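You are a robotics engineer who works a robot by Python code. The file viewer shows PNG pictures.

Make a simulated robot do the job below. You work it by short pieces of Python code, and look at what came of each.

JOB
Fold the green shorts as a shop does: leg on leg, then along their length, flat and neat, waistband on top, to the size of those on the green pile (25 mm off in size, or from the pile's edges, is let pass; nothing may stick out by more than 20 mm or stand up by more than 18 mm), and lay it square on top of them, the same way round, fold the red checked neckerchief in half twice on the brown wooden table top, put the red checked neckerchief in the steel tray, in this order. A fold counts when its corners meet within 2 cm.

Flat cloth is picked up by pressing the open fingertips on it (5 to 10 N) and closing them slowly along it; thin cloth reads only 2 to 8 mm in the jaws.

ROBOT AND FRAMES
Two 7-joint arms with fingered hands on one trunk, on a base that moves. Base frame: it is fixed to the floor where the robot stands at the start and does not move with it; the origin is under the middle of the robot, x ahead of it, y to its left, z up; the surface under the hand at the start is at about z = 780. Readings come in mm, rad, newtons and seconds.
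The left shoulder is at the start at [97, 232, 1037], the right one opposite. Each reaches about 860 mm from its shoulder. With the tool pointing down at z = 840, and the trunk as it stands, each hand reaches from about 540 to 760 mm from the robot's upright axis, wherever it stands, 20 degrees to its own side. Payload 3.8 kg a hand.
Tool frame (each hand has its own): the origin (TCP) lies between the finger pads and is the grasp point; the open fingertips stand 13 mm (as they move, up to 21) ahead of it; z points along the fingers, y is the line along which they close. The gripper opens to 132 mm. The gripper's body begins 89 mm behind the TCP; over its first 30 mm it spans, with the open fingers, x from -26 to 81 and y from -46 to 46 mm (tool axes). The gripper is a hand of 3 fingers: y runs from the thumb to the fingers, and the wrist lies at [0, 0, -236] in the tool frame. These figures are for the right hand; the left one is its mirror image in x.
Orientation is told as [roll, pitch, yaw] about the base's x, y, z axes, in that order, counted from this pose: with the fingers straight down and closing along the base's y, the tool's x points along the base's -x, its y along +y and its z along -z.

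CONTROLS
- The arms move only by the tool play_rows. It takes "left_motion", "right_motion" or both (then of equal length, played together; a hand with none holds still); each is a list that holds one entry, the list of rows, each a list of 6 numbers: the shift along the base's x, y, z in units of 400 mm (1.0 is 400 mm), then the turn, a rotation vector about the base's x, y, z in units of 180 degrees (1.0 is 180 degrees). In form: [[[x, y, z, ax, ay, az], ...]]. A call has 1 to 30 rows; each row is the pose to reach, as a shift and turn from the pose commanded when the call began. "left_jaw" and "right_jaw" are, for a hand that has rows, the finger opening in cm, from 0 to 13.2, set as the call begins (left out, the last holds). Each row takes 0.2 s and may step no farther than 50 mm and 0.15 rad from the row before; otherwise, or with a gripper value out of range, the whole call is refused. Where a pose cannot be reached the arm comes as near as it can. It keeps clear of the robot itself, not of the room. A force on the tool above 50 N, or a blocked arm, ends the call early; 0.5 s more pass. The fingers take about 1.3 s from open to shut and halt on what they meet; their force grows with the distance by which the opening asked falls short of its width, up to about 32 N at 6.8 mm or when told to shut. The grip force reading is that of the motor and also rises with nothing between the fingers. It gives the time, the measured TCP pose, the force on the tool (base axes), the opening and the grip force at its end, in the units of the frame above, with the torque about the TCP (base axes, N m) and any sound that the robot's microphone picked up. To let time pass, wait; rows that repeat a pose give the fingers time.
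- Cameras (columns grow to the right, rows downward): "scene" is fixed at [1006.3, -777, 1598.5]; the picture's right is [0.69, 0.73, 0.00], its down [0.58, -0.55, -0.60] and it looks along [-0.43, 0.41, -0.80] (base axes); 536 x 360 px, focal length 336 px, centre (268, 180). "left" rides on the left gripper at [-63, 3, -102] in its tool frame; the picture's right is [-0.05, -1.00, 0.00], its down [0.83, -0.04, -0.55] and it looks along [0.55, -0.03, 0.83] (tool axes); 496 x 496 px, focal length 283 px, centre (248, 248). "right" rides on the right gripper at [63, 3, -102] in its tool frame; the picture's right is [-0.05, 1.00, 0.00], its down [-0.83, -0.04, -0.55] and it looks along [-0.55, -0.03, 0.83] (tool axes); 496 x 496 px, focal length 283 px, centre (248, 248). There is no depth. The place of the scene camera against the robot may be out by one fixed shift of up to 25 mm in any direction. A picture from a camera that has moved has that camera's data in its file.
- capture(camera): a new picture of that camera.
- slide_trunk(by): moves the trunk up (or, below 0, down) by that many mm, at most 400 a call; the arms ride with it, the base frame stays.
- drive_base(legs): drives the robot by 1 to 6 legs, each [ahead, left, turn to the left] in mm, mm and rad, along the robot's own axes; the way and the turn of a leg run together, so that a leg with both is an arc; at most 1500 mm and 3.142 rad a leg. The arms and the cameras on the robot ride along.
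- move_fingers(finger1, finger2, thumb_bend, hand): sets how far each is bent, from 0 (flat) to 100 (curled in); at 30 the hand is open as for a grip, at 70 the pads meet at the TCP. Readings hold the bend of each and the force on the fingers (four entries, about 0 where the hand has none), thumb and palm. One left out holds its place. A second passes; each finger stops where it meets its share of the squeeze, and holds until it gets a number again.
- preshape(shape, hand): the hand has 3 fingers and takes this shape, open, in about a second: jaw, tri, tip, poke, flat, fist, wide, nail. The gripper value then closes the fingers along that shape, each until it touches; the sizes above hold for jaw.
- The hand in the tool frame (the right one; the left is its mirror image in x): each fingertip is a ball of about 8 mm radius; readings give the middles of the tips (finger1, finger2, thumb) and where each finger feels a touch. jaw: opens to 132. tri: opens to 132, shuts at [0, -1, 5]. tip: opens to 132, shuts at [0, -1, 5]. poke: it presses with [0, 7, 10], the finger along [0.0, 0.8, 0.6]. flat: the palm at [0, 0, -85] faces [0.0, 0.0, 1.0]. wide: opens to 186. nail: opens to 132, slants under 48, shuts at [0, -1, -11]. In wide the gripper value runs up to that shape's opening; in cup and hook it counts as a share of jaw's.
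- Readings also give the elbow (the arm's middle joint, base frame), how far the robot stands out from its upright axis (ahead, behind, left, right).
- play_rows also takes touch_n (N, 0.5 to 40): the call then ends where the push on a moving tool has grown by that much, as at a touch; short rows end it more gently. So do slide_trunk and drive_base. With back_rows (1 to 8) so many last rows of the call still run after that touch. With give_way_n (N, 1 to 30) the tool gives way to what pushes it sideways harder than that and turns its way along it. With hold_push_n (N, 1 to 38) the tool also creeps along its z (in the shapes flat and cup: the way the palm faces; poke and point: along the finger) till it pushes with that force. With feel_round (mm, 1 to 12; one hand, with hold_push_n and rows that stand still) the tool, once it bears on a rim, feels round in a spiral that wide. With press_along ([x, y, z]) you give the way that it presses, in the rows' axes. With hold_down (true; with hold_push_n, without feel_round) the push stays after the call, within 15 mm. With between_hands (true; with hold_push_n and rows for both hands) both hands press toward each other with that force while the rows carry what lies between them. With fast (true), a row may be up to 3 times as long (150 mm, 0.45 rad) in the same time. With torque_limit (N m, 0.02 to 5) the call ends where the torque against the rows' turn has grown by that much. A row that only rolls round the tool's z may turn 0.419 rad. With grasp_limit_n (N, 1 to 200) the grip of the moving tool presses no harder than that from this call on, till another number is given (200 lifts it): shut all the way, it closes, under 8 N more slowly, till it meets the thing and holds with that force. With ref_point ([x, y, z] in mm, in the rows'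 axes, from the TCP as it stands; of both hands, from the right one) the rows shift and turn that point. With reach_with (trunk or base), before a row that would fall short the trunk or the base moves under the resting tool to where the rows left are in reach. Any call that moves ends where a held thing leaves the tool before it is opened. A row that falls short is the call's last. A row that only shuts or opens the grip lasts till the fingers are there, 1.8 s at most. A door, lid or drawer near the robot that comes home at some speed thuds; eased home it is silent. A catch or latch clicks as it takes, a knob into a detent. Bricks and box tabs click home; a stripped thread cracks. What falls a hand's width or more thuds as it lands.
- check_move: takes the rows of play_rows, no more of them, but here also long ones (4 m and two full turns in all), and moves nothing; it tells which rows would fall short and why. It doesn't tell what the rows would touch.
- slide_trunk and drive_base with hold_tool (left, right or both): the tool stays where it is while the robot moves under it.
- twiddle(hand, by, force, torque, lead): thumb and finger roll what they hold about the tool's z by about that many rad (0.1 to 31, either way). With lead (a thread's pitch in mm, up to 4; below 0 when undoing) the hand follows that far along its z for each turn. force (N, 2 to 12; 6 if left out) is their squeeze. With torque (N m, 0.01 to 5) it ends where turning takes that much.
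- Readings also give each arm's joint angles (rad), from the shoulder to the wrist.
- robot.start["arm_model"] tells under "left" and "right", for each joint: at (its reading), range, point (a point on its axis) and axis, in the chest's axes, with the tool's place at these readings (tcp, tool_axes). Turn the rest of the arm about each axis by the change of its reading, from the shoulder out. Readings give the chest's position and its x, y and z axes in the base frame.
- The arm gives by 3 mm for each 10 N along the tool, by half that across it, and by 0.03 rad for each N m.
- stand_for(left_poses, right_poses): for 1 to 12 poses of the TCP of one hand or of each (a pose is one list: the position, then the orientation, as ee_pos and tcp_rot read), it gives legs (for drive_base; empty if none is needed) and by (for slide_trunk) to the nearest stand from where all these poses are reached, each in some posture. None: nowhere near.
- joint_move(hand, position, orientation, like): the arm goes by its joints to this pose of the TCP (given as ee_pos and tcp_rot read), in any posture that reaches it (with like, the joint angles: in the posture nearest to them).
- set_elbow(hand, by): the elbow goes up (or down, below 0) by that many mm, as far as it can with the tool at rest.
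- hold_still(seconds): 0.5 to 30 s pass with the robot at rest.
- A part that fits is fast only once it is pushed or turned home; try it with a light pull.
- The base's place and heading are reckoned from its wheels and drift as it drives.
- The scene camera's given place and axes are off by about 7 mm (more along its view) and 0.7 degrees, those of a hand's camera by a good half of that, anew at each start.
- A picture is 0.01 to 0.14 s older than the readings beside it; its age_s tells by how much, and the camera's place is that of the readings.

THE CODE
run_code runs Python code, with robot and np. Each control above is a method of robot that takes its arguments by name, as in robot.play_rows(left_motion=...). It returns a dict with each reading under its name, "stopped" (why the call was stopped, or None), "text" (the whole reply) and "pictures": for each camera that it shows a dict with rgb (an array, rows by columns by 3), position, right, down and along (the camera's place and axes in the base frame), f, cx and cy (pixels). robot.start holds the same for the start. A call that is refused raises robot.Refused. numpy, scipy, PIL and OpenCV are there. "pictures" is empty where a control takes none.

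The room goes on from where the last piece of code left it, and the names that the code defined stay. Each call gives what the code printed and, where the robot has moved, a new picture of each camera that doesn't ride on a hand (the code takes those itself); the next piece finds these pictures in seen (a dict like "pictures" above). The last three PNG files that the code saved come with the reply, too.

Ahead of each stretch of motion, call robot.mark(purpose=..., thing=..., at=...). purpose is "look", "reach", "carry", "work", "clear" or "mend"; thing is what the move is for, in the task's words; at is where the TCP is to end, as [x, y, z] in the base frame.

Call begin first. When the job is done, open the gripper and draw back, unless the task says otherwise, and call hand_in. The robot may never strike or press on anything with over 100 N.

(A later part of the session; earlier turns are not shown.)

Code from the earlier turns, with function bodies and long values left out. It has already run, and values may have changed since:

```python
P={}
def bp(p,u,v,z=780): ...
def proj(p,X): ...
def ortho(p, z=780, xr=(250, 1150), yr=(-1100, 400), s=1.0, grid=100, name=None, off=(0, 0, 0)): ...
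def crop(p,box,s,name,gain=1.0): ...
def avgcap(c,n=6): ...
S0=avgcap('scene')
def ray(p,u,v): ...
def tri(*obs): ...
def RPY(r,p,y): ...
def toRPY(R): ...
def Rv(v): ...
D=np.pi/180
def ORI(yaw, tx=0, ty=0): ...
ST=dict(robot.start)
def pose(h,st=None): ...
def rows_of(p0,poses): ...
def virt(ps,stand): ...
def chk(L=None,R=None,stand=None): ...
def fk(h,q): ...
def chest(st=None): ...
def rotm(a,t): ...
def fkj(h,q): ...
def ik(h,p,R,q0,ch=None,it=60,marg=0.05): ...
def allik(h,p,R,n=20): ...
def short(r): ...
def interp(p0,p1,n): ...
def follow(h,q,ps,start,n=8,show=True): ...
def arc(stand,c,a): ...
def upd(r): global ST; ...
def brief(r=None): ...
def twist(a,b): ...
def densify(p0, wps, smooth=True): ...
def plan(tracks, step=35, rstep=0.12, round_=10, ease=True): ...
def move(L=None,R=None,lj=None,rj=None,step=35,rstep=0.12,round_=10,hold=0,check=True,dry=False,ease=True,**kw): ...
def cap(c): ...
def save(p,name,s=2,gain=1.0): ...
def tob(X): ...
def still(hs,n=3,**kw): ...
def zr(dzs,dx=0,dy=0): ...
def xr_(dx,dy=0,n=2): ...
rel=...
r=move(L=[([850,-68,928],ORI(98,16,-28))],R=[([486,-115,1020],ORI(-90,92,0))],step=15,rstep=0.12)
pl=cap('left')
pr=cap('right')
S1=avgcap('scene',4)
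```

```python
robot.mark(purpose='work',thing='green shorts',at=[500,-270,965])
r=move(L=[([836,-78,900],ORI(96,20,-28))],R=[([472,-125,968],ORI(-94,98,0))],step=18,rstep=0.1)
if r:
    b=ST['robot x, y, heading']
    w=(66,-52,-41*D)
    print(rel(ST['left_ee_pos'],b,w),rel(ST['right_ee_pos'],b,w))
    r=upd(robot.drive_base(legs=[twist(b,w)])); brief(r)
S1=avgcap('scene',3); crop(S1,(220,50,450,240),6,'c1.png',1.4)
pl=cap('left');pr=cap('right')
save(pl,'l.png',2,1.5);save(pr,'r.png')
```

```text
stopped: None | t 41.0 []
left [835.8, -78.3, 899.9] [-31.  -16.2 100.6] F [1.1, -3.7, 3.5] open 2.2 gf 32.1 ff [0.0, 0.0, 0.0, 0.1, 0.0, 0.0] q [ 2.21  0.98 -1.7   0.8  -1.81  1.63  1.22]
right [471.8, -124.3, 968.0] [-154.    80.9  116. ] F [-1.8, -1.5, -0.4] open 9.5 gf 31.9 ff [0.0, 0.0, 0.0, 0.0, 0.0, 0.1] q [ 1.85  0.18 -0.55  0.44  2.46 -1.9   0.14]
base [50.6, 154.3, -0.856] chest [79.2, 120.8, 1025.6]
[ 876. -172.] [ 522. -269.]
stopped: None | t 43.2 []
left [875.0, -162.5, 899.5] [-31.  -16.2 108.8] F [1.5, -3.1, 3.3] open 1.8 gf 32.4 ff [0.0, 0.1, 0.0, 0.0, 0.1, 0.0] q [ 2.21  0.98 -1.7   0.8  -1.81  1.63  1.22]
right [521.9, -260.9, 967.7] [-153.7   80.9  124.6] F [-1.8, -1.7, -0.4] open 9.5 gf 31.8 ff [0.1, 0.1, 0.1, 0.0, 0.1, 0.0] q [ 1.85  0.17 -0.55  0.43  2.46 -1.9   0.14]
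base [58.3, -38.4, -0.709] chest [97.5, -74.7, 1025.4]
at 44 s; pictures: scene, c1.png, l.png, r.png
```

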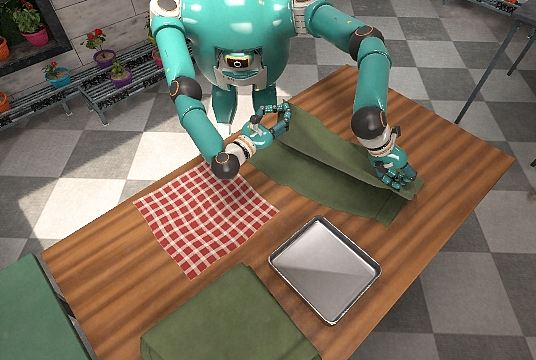

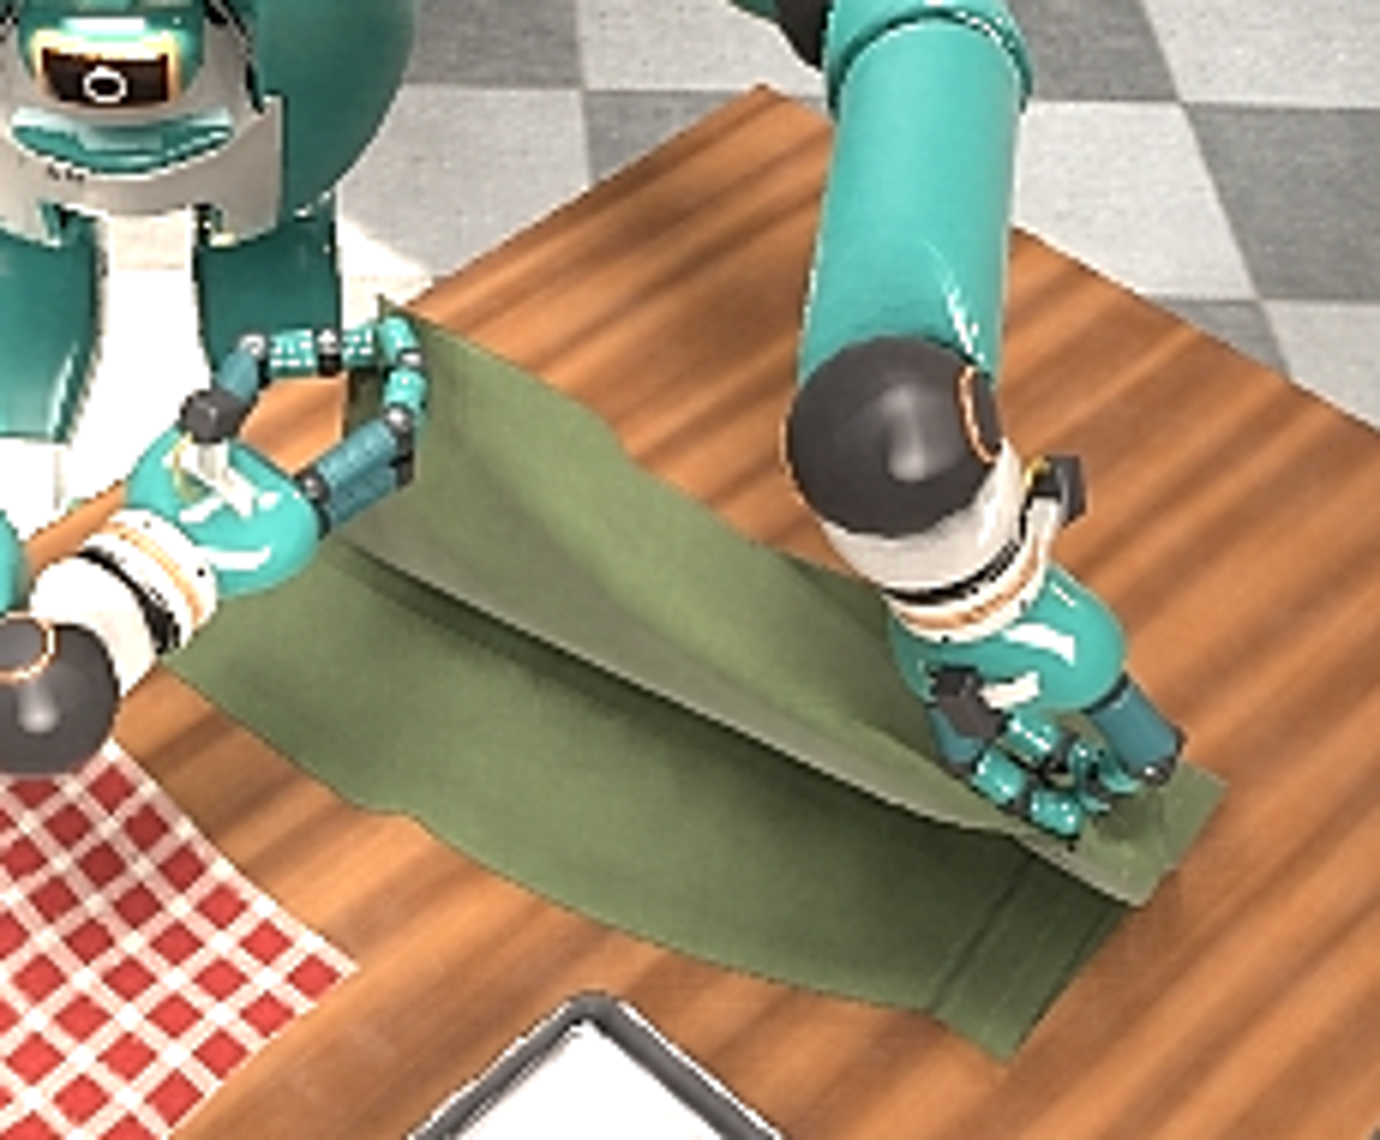

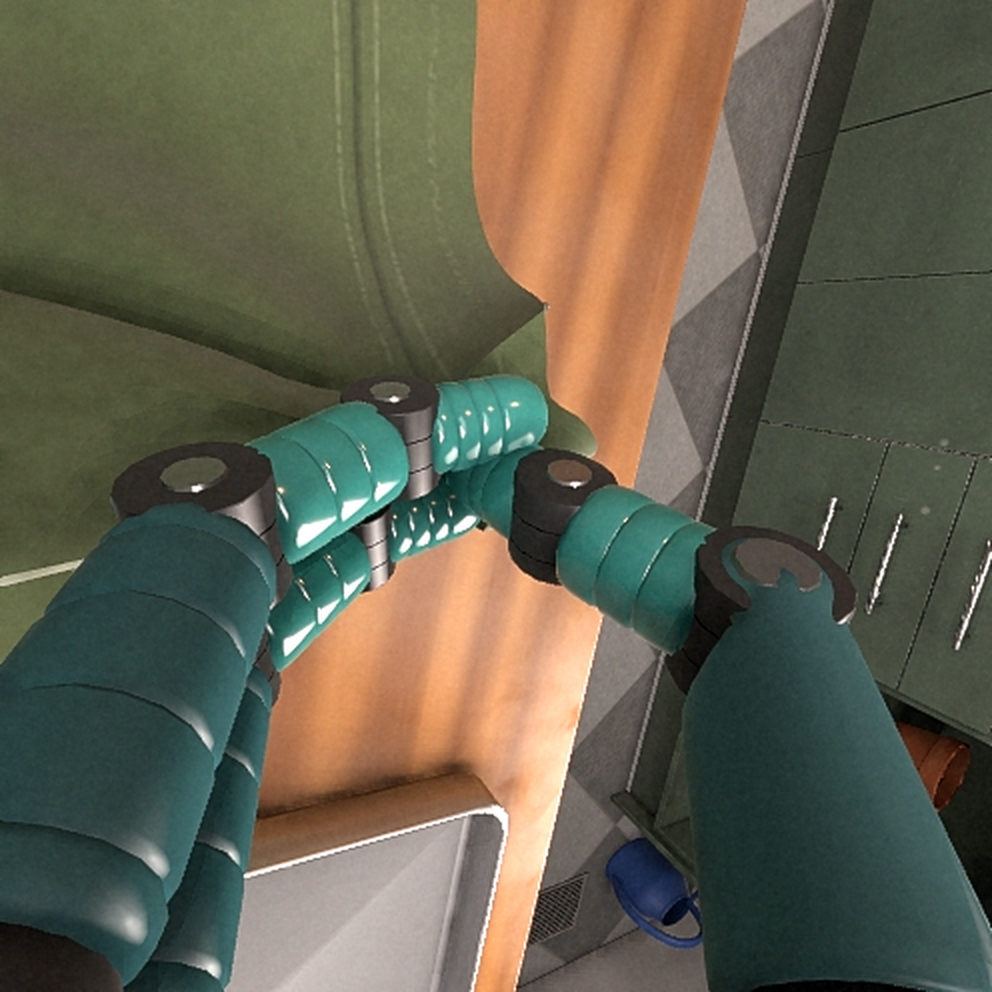

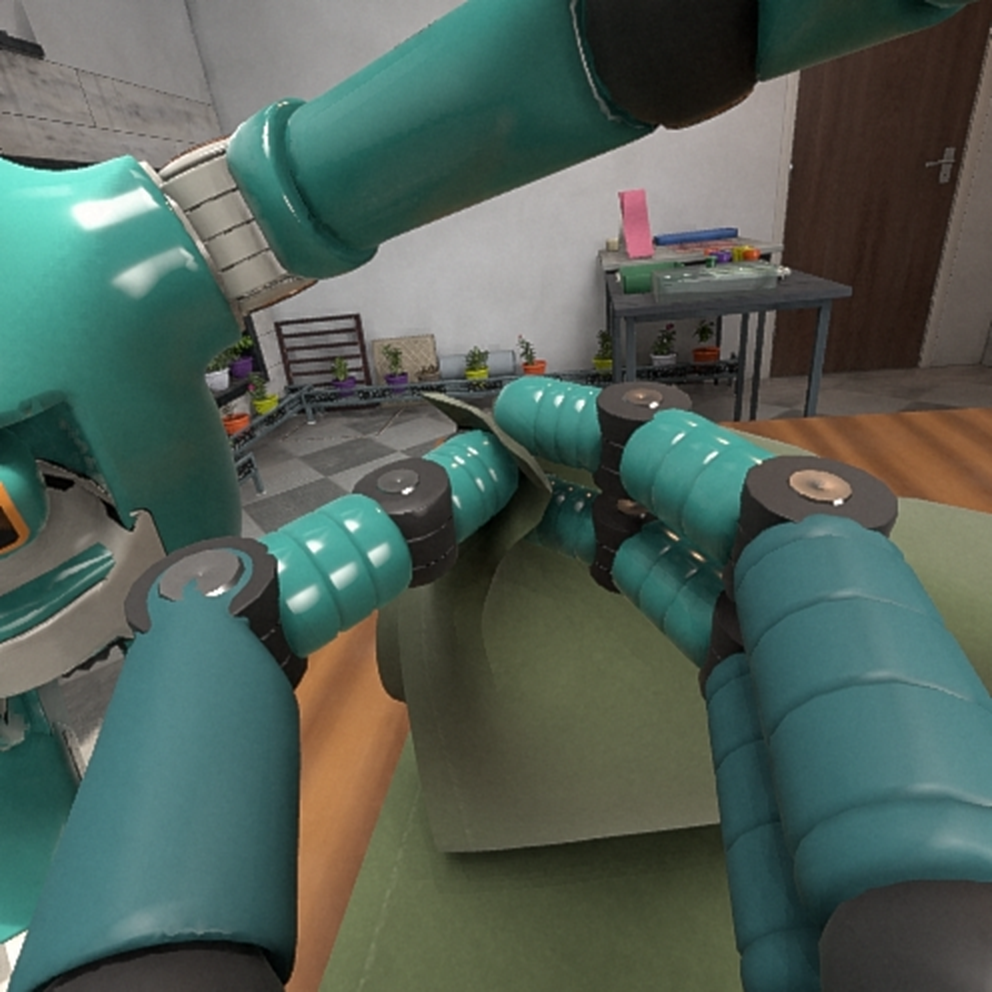

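```python
b=ST['robot x, y, heading']
lens=Rv([0,0,b[2]])@np.array([189.1,-0.4,905.9])+[b[0],b[1],0]
print('lens pred',lens,'seen',bp(S1,237.2,64.2,905.9),'start seen',bp(S0,269,47,905.9))
ortho(S1,z=783,xr=(380,1060),yr=(-560,120),s=1.6,grid=50,name='o1.png')
ortho(pl,z=783,xr=(380,1060),yr=(-560,120),s=1.6,grid=50,name='o2.png')
ortho(pr,z=783,xr=(300,800),yr=(-450,120),s=1.6,grid=50,name='o3.png')
# tray rim by triangulation of first pictures
print('tray rim corner fl',tri((S0,955/3,648/3),(P['right'],60+1310/7,300+305/7)))
print('tray rim corner nr',tri((S0,808/3,778/3),(P['right'],60+690/7,300+335/7)))
```

```text
lens pred [ 201.56899076 -161.82190359  905.9       ] seen [ 192.65013856 -156.56044144  905.9       ] start seen [191.90861938  -3.65798582 905.9       ]
tray rim corner fl (array([ 757.7, -360.2,  803.6]), [5.6, 5.6])
tray rim corner nr (array([ 756.7, -544.4,  806.8]), [5.6, 5.6])
at 44 s; pictures: o1.png, o2.png, o3.png
```

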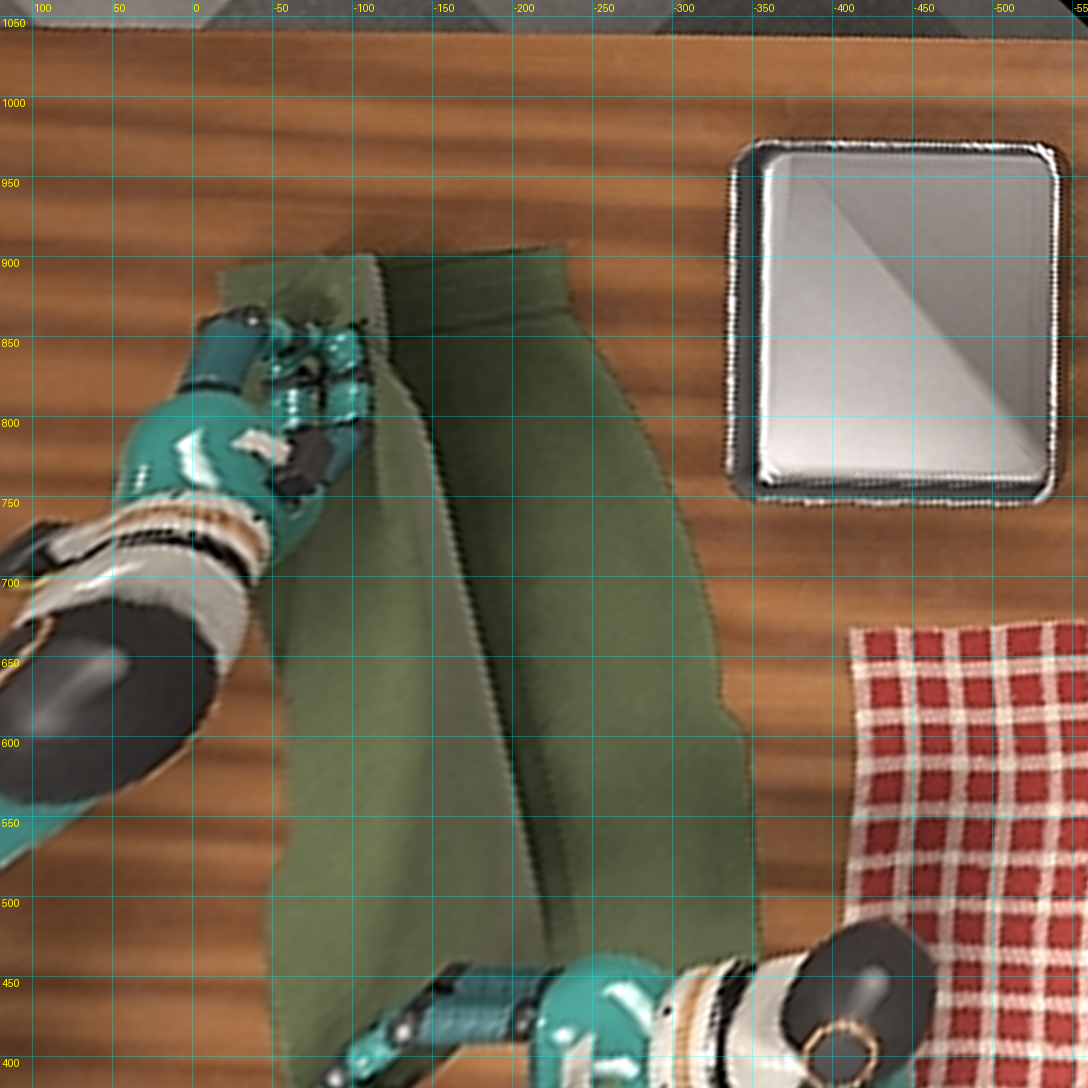

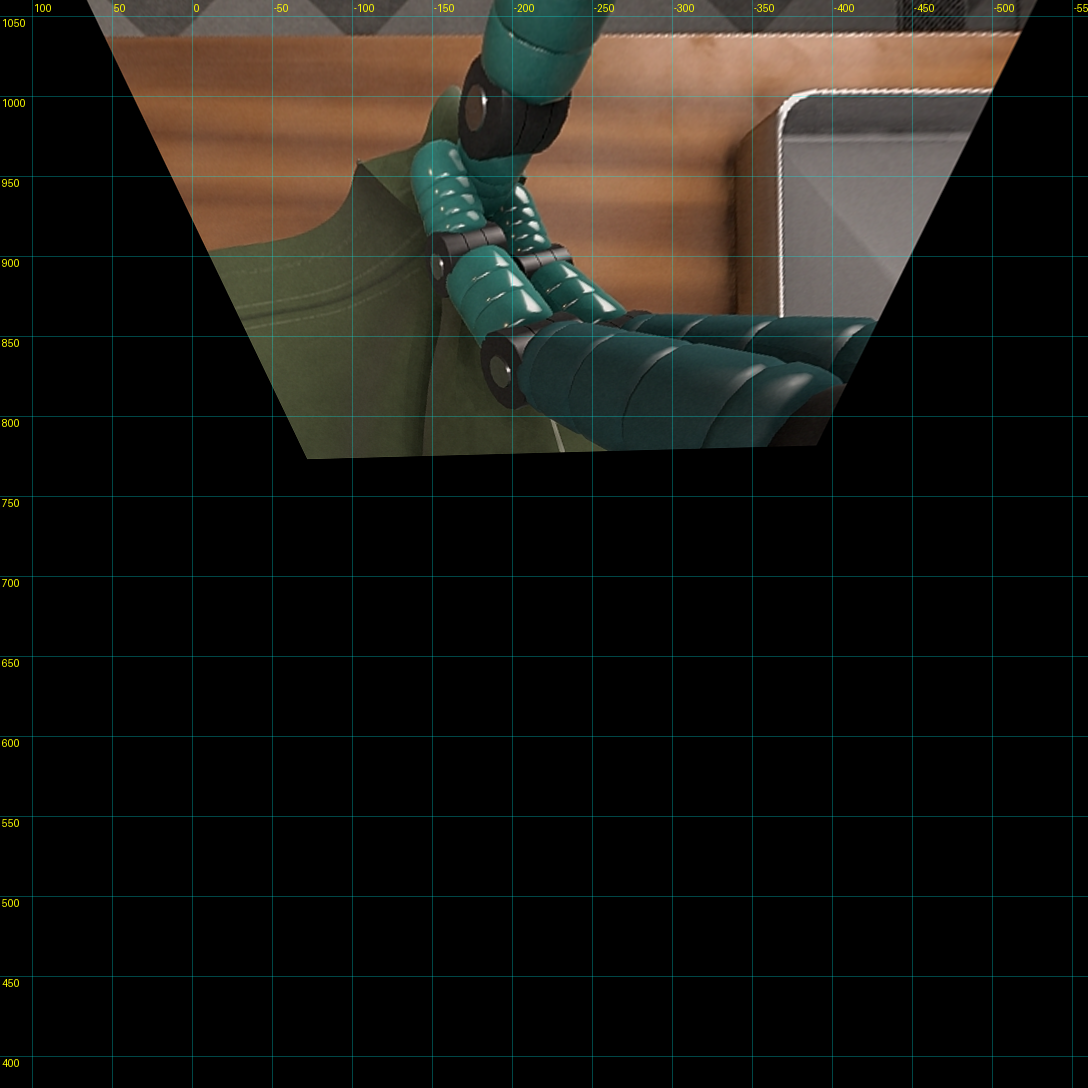

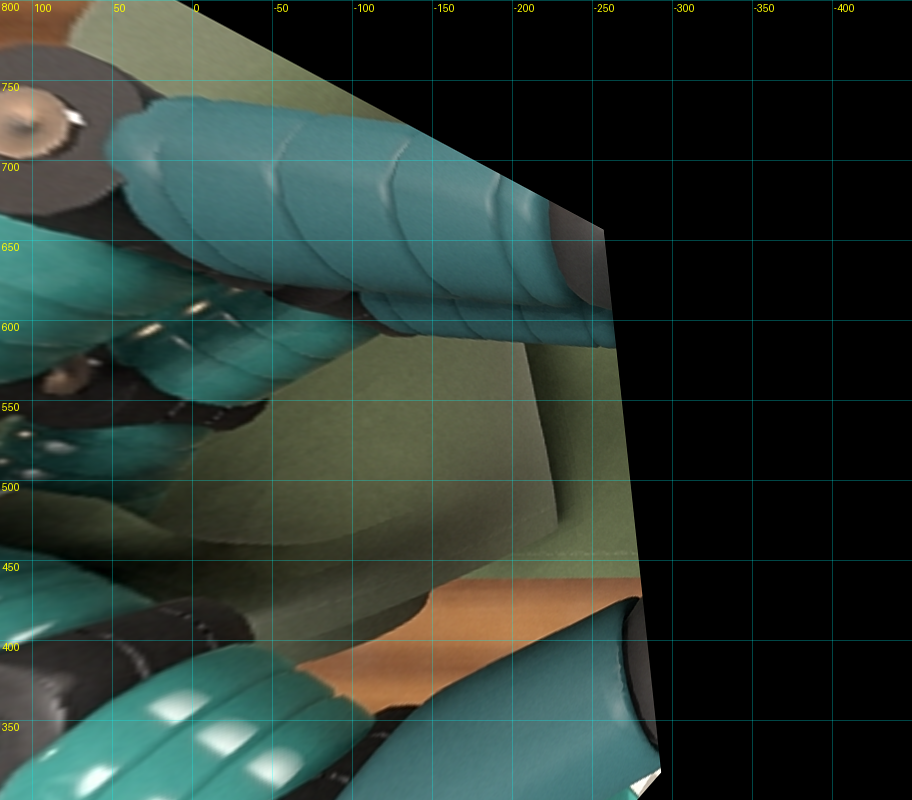

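```python
robot.mark(purpose='work',thing='green shorts',at=[490,-338,822])
for lx,ly,rx in [(45,-28,78),(40,-30,75),(35,-30,72),(30,-32,68)]:
    Lw=[([866,-190,862],ORI(100,(20+lx)/2,-29)),([858,-210,818],ORI(96,lx,ly))]
    Rw=[([503,-308,905],ORI(-90,90,-4)),([490,-338,822],ORI(-90,rx,-6))]
    print(lx,ly,rx); move(L=Lw,R=Rw,step=16,rstep=0.08,dry=True)
```

```text
45 -28 78
CHECK 12 rows: left hand would fall short: row 9, 10, 11, 12 (row 9: the arm is stretched; short by 10.0 mm and 0.052 rad; the last pose is in reach with the trunk moved by -150.0 mm; with reach_with the robot looks for a place from which the rows are in reach)
40 -30 75
CHECK 12 rows: left hand would fall short: row 10, 11, 12 (row 10: the arm is stretched; short by 4.0 mm and 0.017 rad; the last pose is in reach with the trunk moved by -50.0 mm; with reach_with the robot looks for a place from which the rows are in reach)
35 -30 72
CHECK 12 rows: every row is in reach
30 -32 68
CHECK 12 rows: every row is in reach
at 44 s; pictures: scene
```

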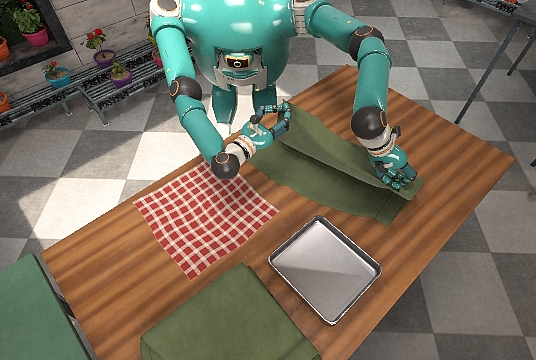

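```python
Lw=[([866,-190,862],ORI(100,28,-30)),([858,-210,818],ORI(96,36,-31))]
Rw=[([503,-308,905],ORI(-90,92,-4)),([490,-338,824],ORI(-90,76,-6))]
r=move(L=Lw,R=Rw,step=16,rstep=0.08)
def look(box=(220,90,450,250),s=6,hands=('left','right')):
    global S1,pl,pr
    S1=avgcap('scene',3); crop(S1,box,s,'c1.png',1.4)
    pl=cap('left');pr=cap('right')
    if 'left' in hands: save(pl,'l.png',2,1.5)
    if 'right' in hands: save(pr,'r.png',2,1.2)
look()
```

```text
stopped: None | t 47.2 []
left [857.7, -209.3, 818.4] [-38.2 -30.2 106.6] F [1.4, -3.2, 3.8] open 1.5 gf 32.4 ff [0.0, 0.0, 0.0, 0.0, 0.0, 0.1] q [ 2.06  0.59 -1.8   0.4  -1.91  1.6   1.09]
right [490.0, -338.2, 824.3] [ 18.3  75.5 -75.6] F [-1.0, -0.4, 0.0] open 9.2 gf 31.8 ff [0.0, 0.0, 0.1, 0.0, 0.0, 0.0] q [ 1.57  0.46 -0.63  0.86  2.19 -1.68 -0.05]
base [58.4, -38.8, -0.709] chest [97.4, -74.6, 1025.4]
at 47 s; pictures: scene, c1.png, l.png, r.png
```

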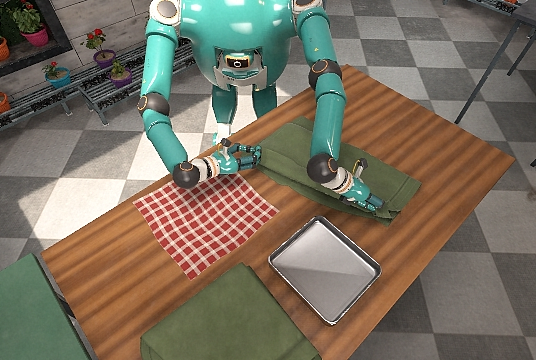

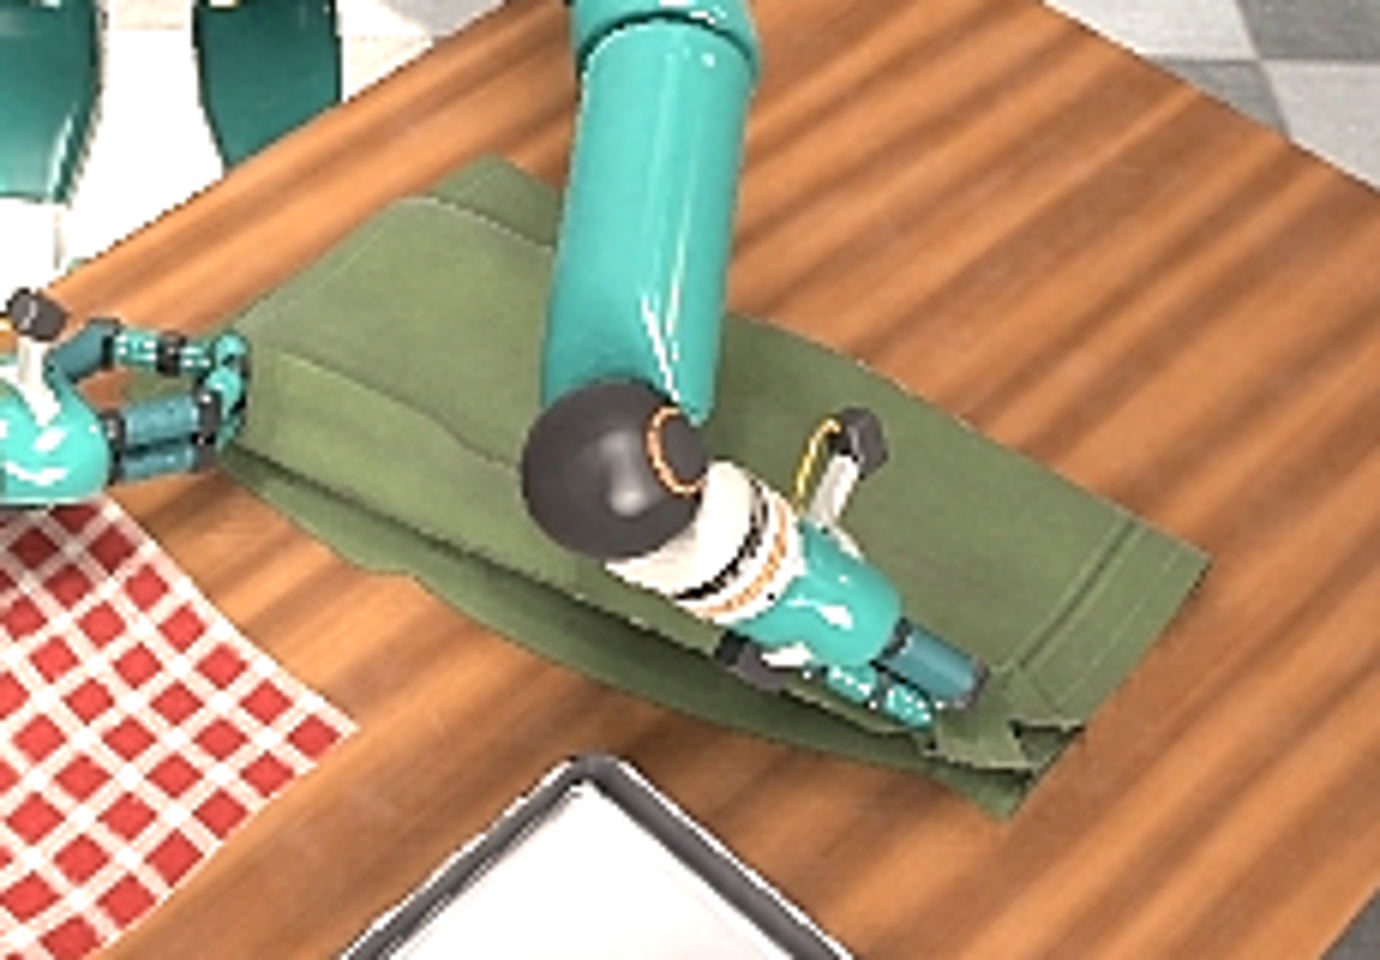

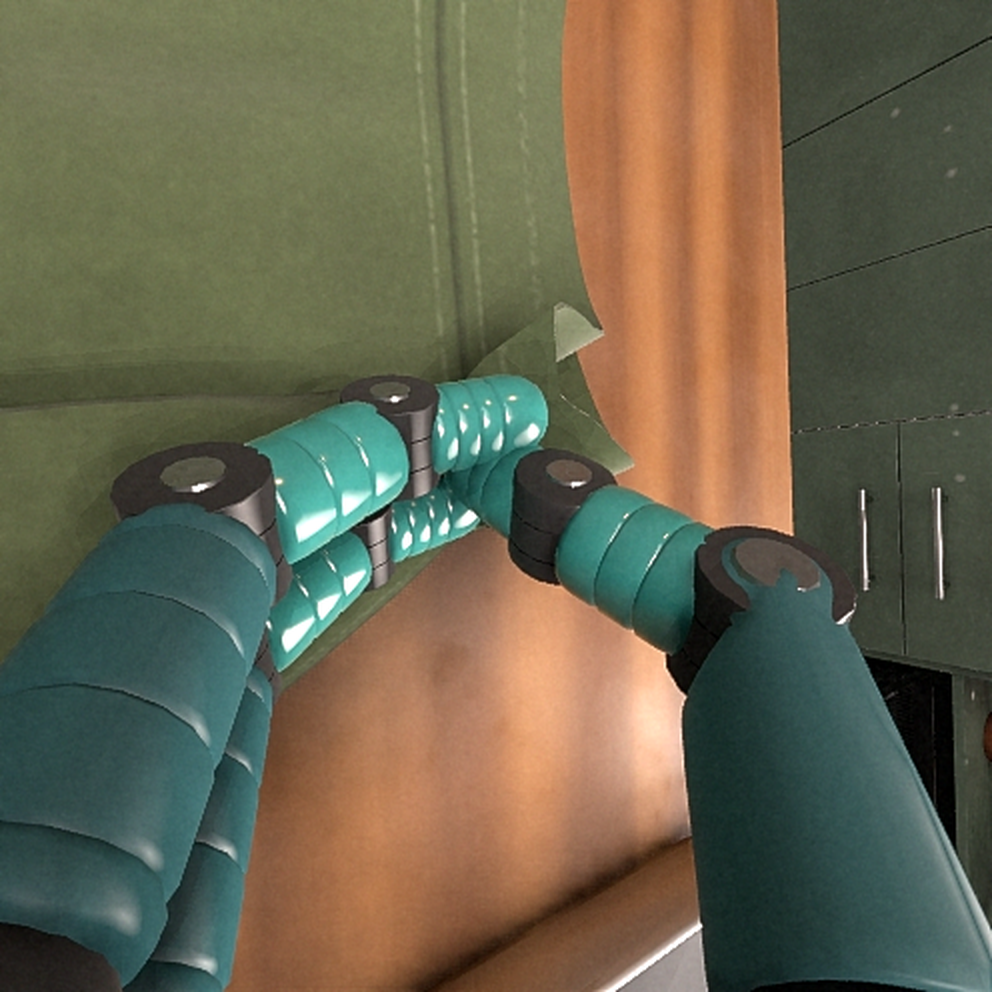

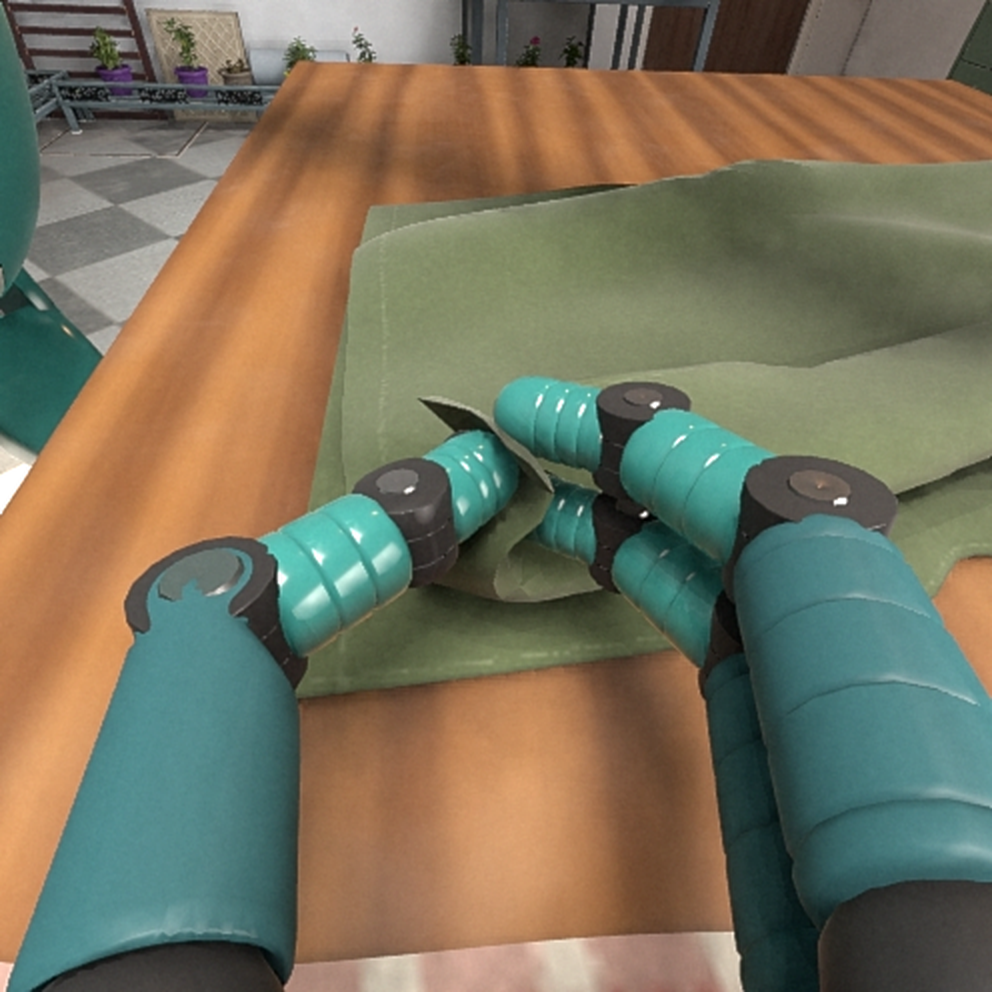

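```python
crop(pr,(150,60,450,200),5,'c2.png',1.5)
crop(S1,(250,105,350,175),12,'c1.png',1.6)
print('upper inner',tri((S1,220+400/6,90+200/6),(pr,177,125)))
print('lower inner',tri((S1,220+493/6,90+155/6),(pr,185,103.5)))
print('notch',tri((S1,220+440/6,90+420/6),(pr,372,181)))
ortho(pr,z=786,xr=(380,800),yr=(-420,20),s=2.5,grid=50,name='o3.png')
```

```text
upper inner (array([ 436.2, -150.6,  789.9]), [1.4, 1.4])
lower inner (array([437.7, -74.4, 779.6]), [0.4, 0.4])
notch (array([ 576.7, -266.3,  806.4]), [3.9, 3.9])
at 47 s; pictures: c2.png, c1.png, o3.png
```

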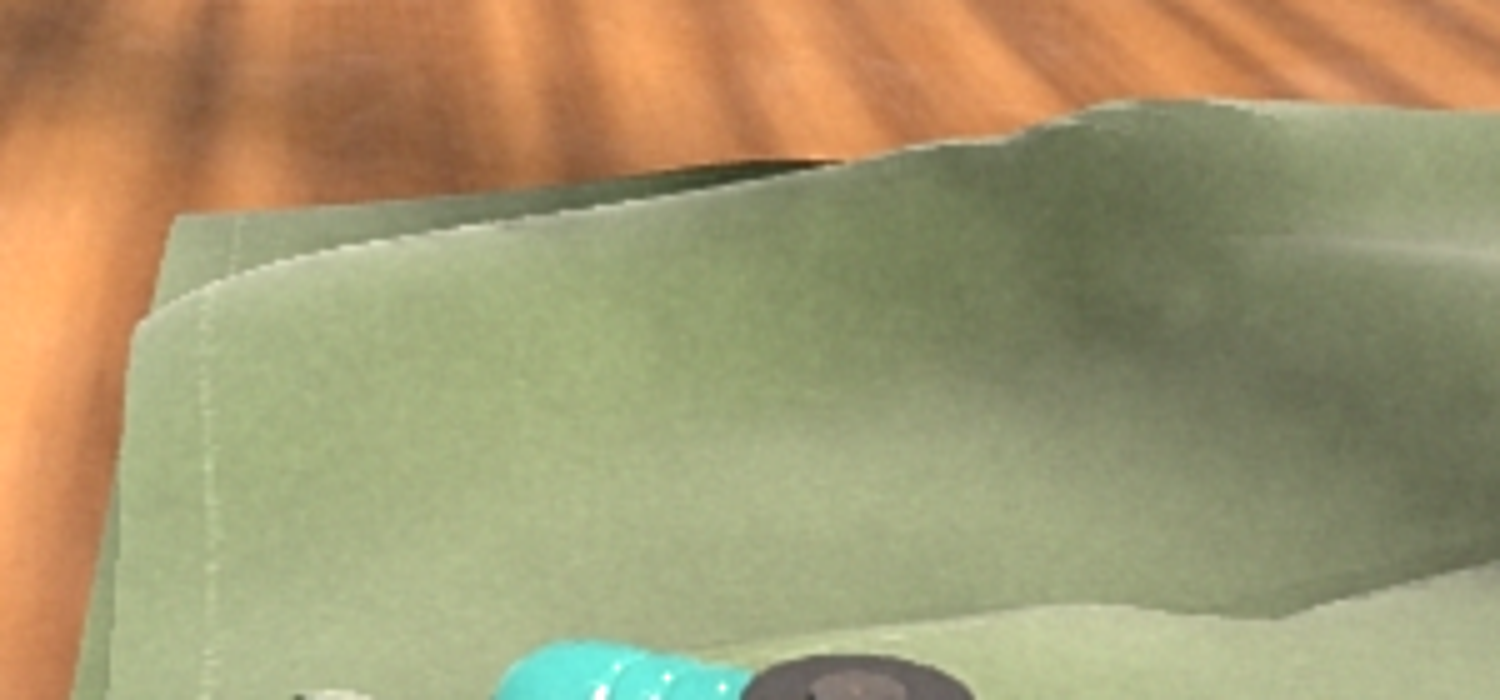

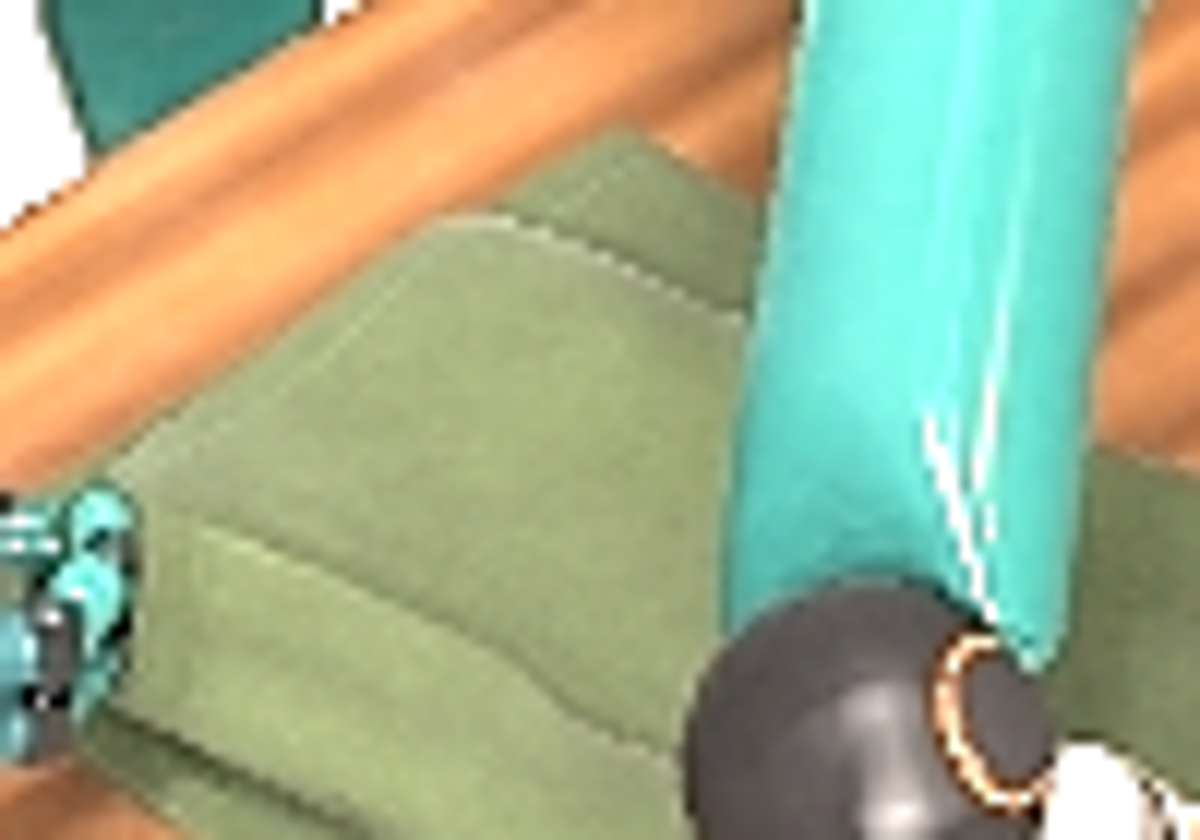

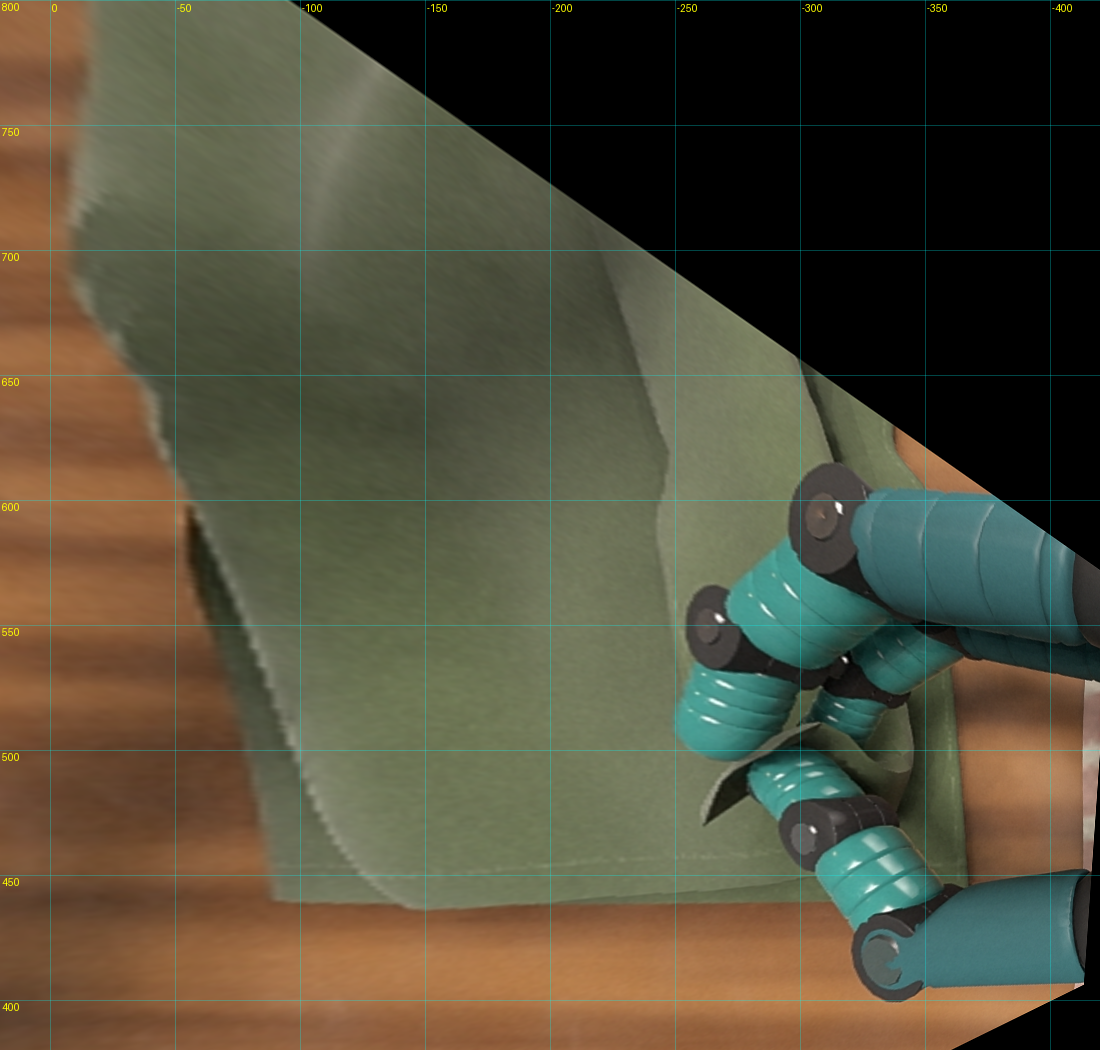

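```python
robot.mark(purpose='clear',thing='green shorts',at=[770,90,950])
r=move(L=[([852,-213,820],ORI(96,36,-31))],lj=3.5,hold=2)
r=move(L=[([838,-218,850],ORI(96,32,-31)),([815,-170,915],ORI(92,15,-20)),([770,90,950],ORI(80,0,0))],step=35)
look()
```

```text
stopped: None | t 48.1 []
left [852.2, -213.3, 820.5] [-38.8 -30.5 106.9] F [1.9, -3.2, 3.5] open 36.7 gf 0.1 ff [0.0, 0.1, 0.0, 0.0, 0.1, 0.0] q [ 2.07  0.6  -1.8   0.44 -1.91  1.62  1.12]
right [490.1, -338.1, 824.2] [ 18.2  75.6 -75.6] F [-1.4, -0.5, 0.0] open 9.2 gf 32.2 ff [0.0, 0.1, 0.0, 0.0, 0.1, 0.0] q [ 1.57  0.46 -0.63  0.86  2.19 -1.68 -0.06]
base [58.3, -38.8, -0.709] chest [97.4, -74.6, 1025.4]
stopped: None | t 51.3 []
left [770.1, 89.8, 949.2] [ 0.3  0.  79.9] F [2.8, -3.7, 3.6] open 36.3 gf 0.0 ff [0.0, 0.0, 0.0, 0.0, 0.1, 0.0] q [ 2.18  1.91 -1.46  1.42 -1.34  1.78  0.55]
right [490.1, -338.2, 824.1] [ 18.2  75.6 -75.6] F [-1.3, -0.3, 0.1] open 9.2 gf 31.8 ff [0.1, 0.0, 0.0, 0.1, 0.0, 0.0] q [ 1.57  0.46 -0.63  0.86  2.19 -1.68 -0.06]
base [58.3, -38.8, -0.709] chest [97.5, -74.6, 1025.4]
at 51 s; pictures: scene, c1.png, l.png, r.png
```

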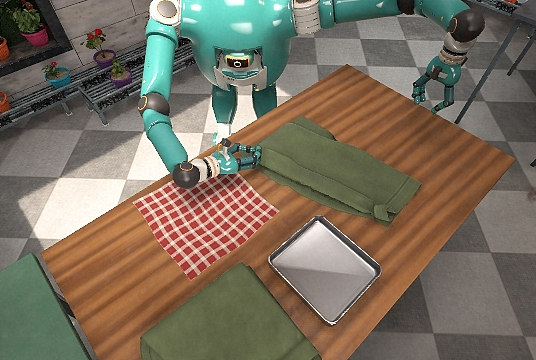

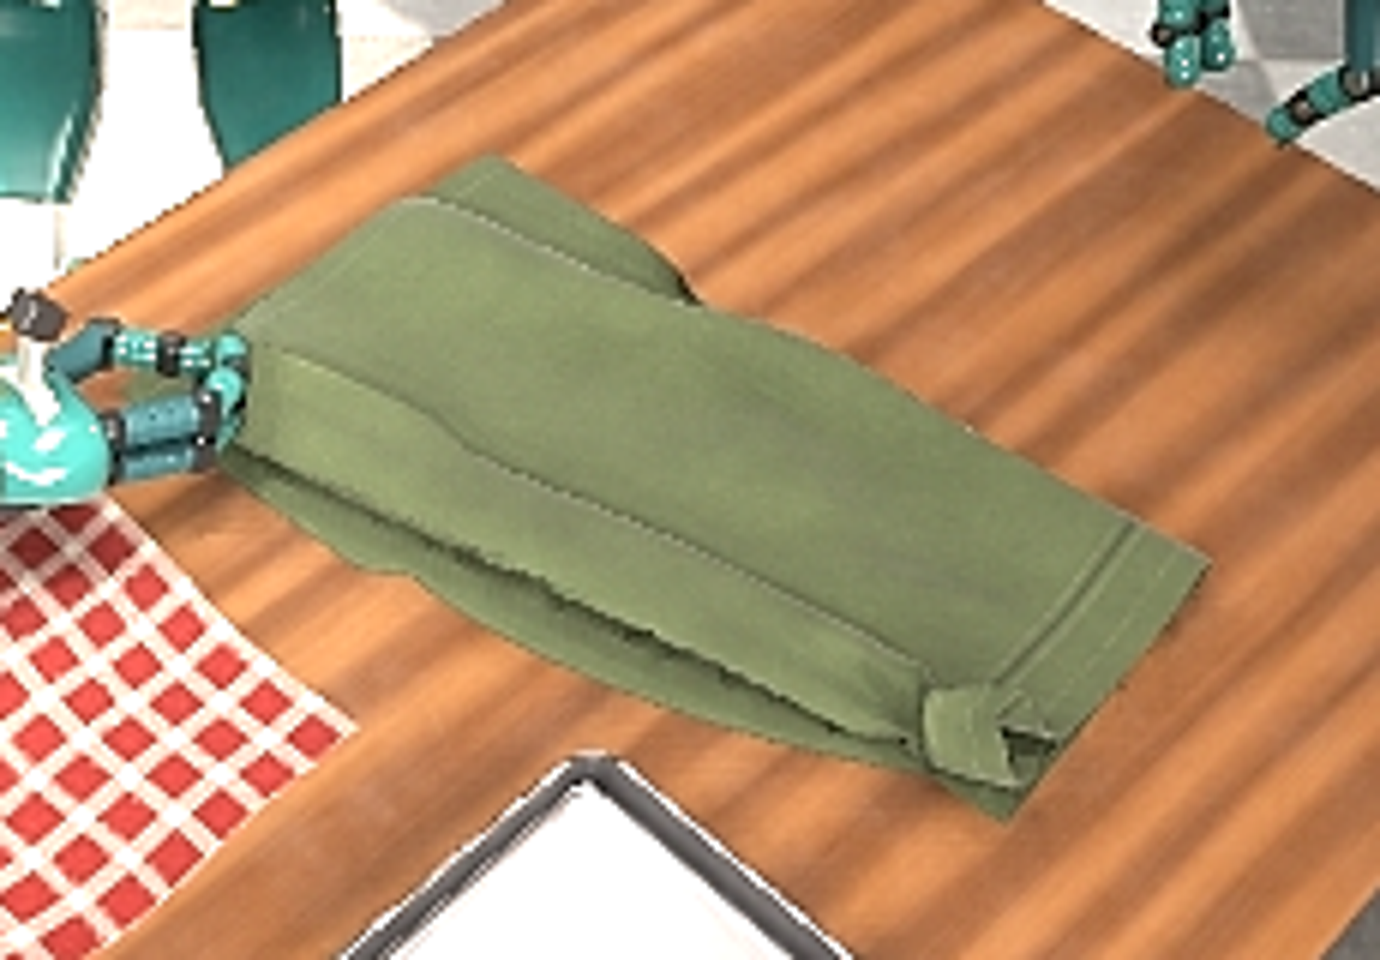

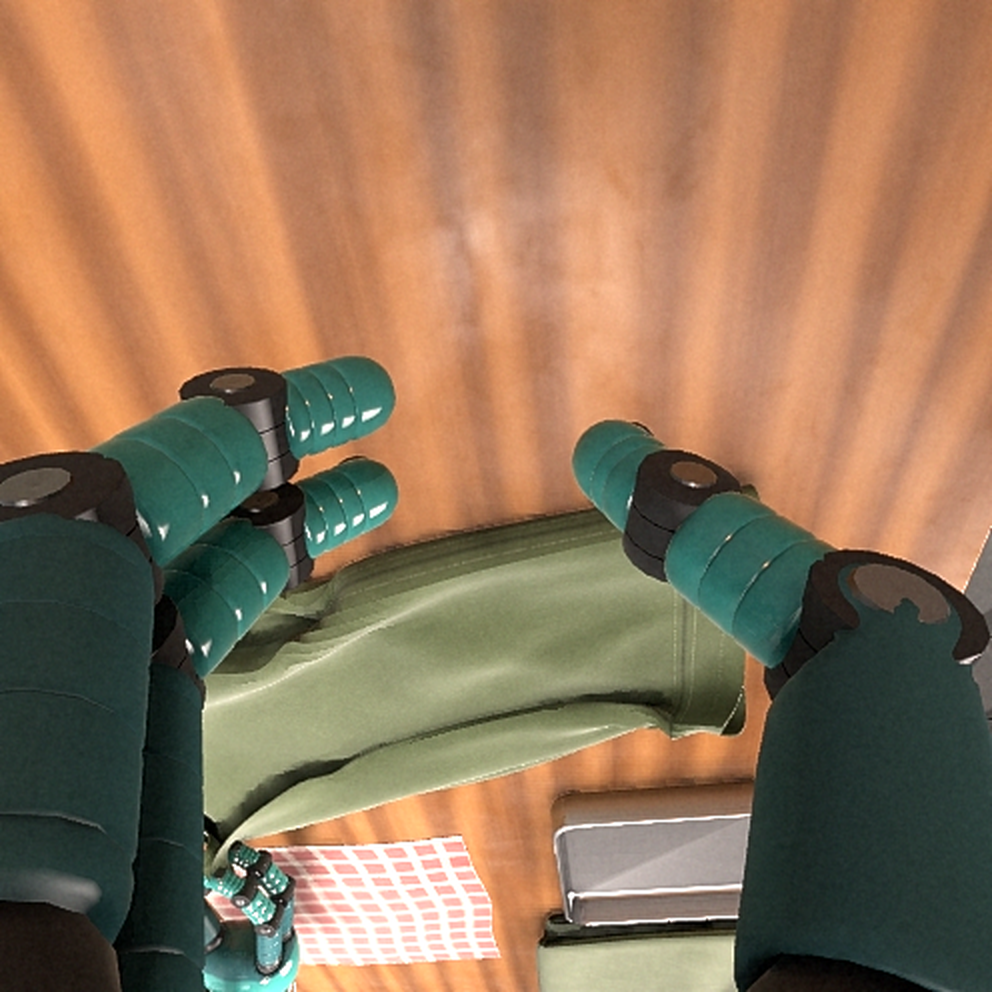

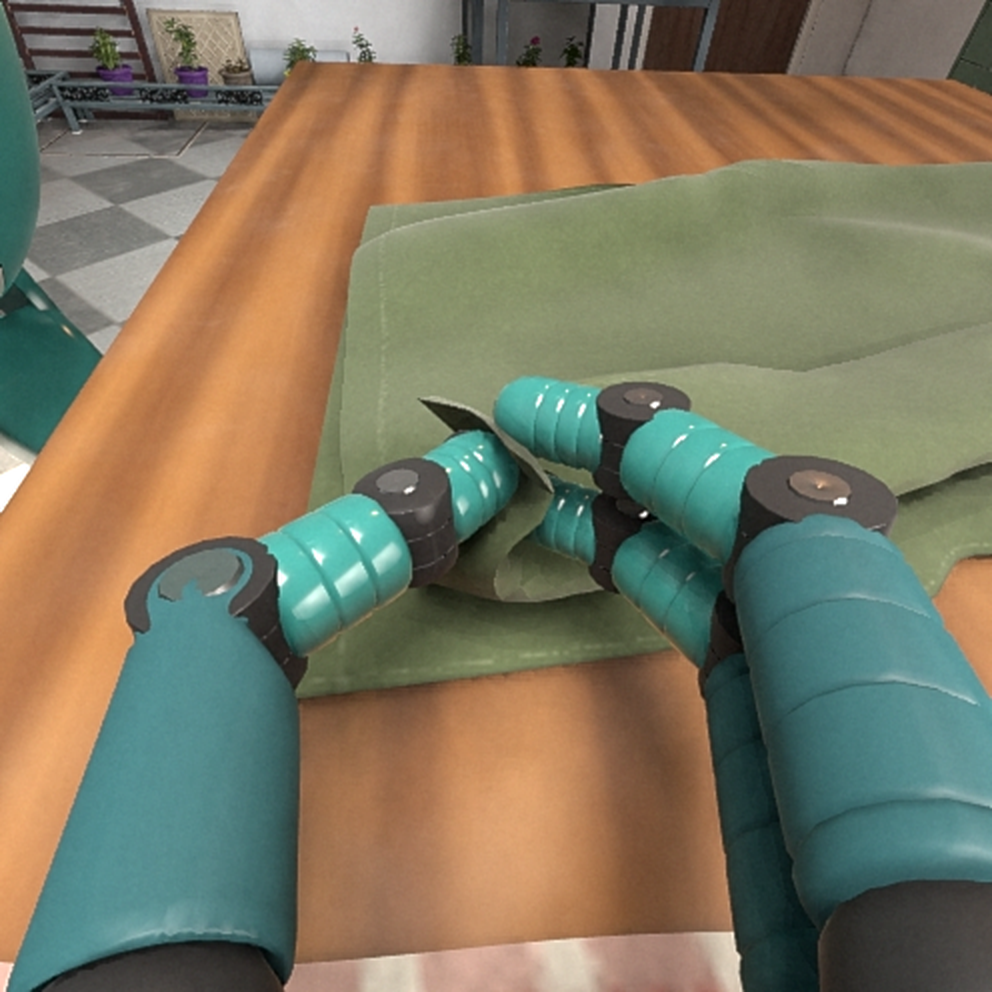

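```python
crop(pl,(95,235,395,435),5,'c2.png',1.8)
ortho(S1,z=795,xr=(400,950),yr=(-400,20),s=2.4,grid=50,name='o1.png')
ortho(pl,z=795,xr=(400,950),yr=(-400,20),s=2.4,grid=50,name='o2.png')
```

```text
at 51 s; pictures: c2.png, o1.png, o2.png
```

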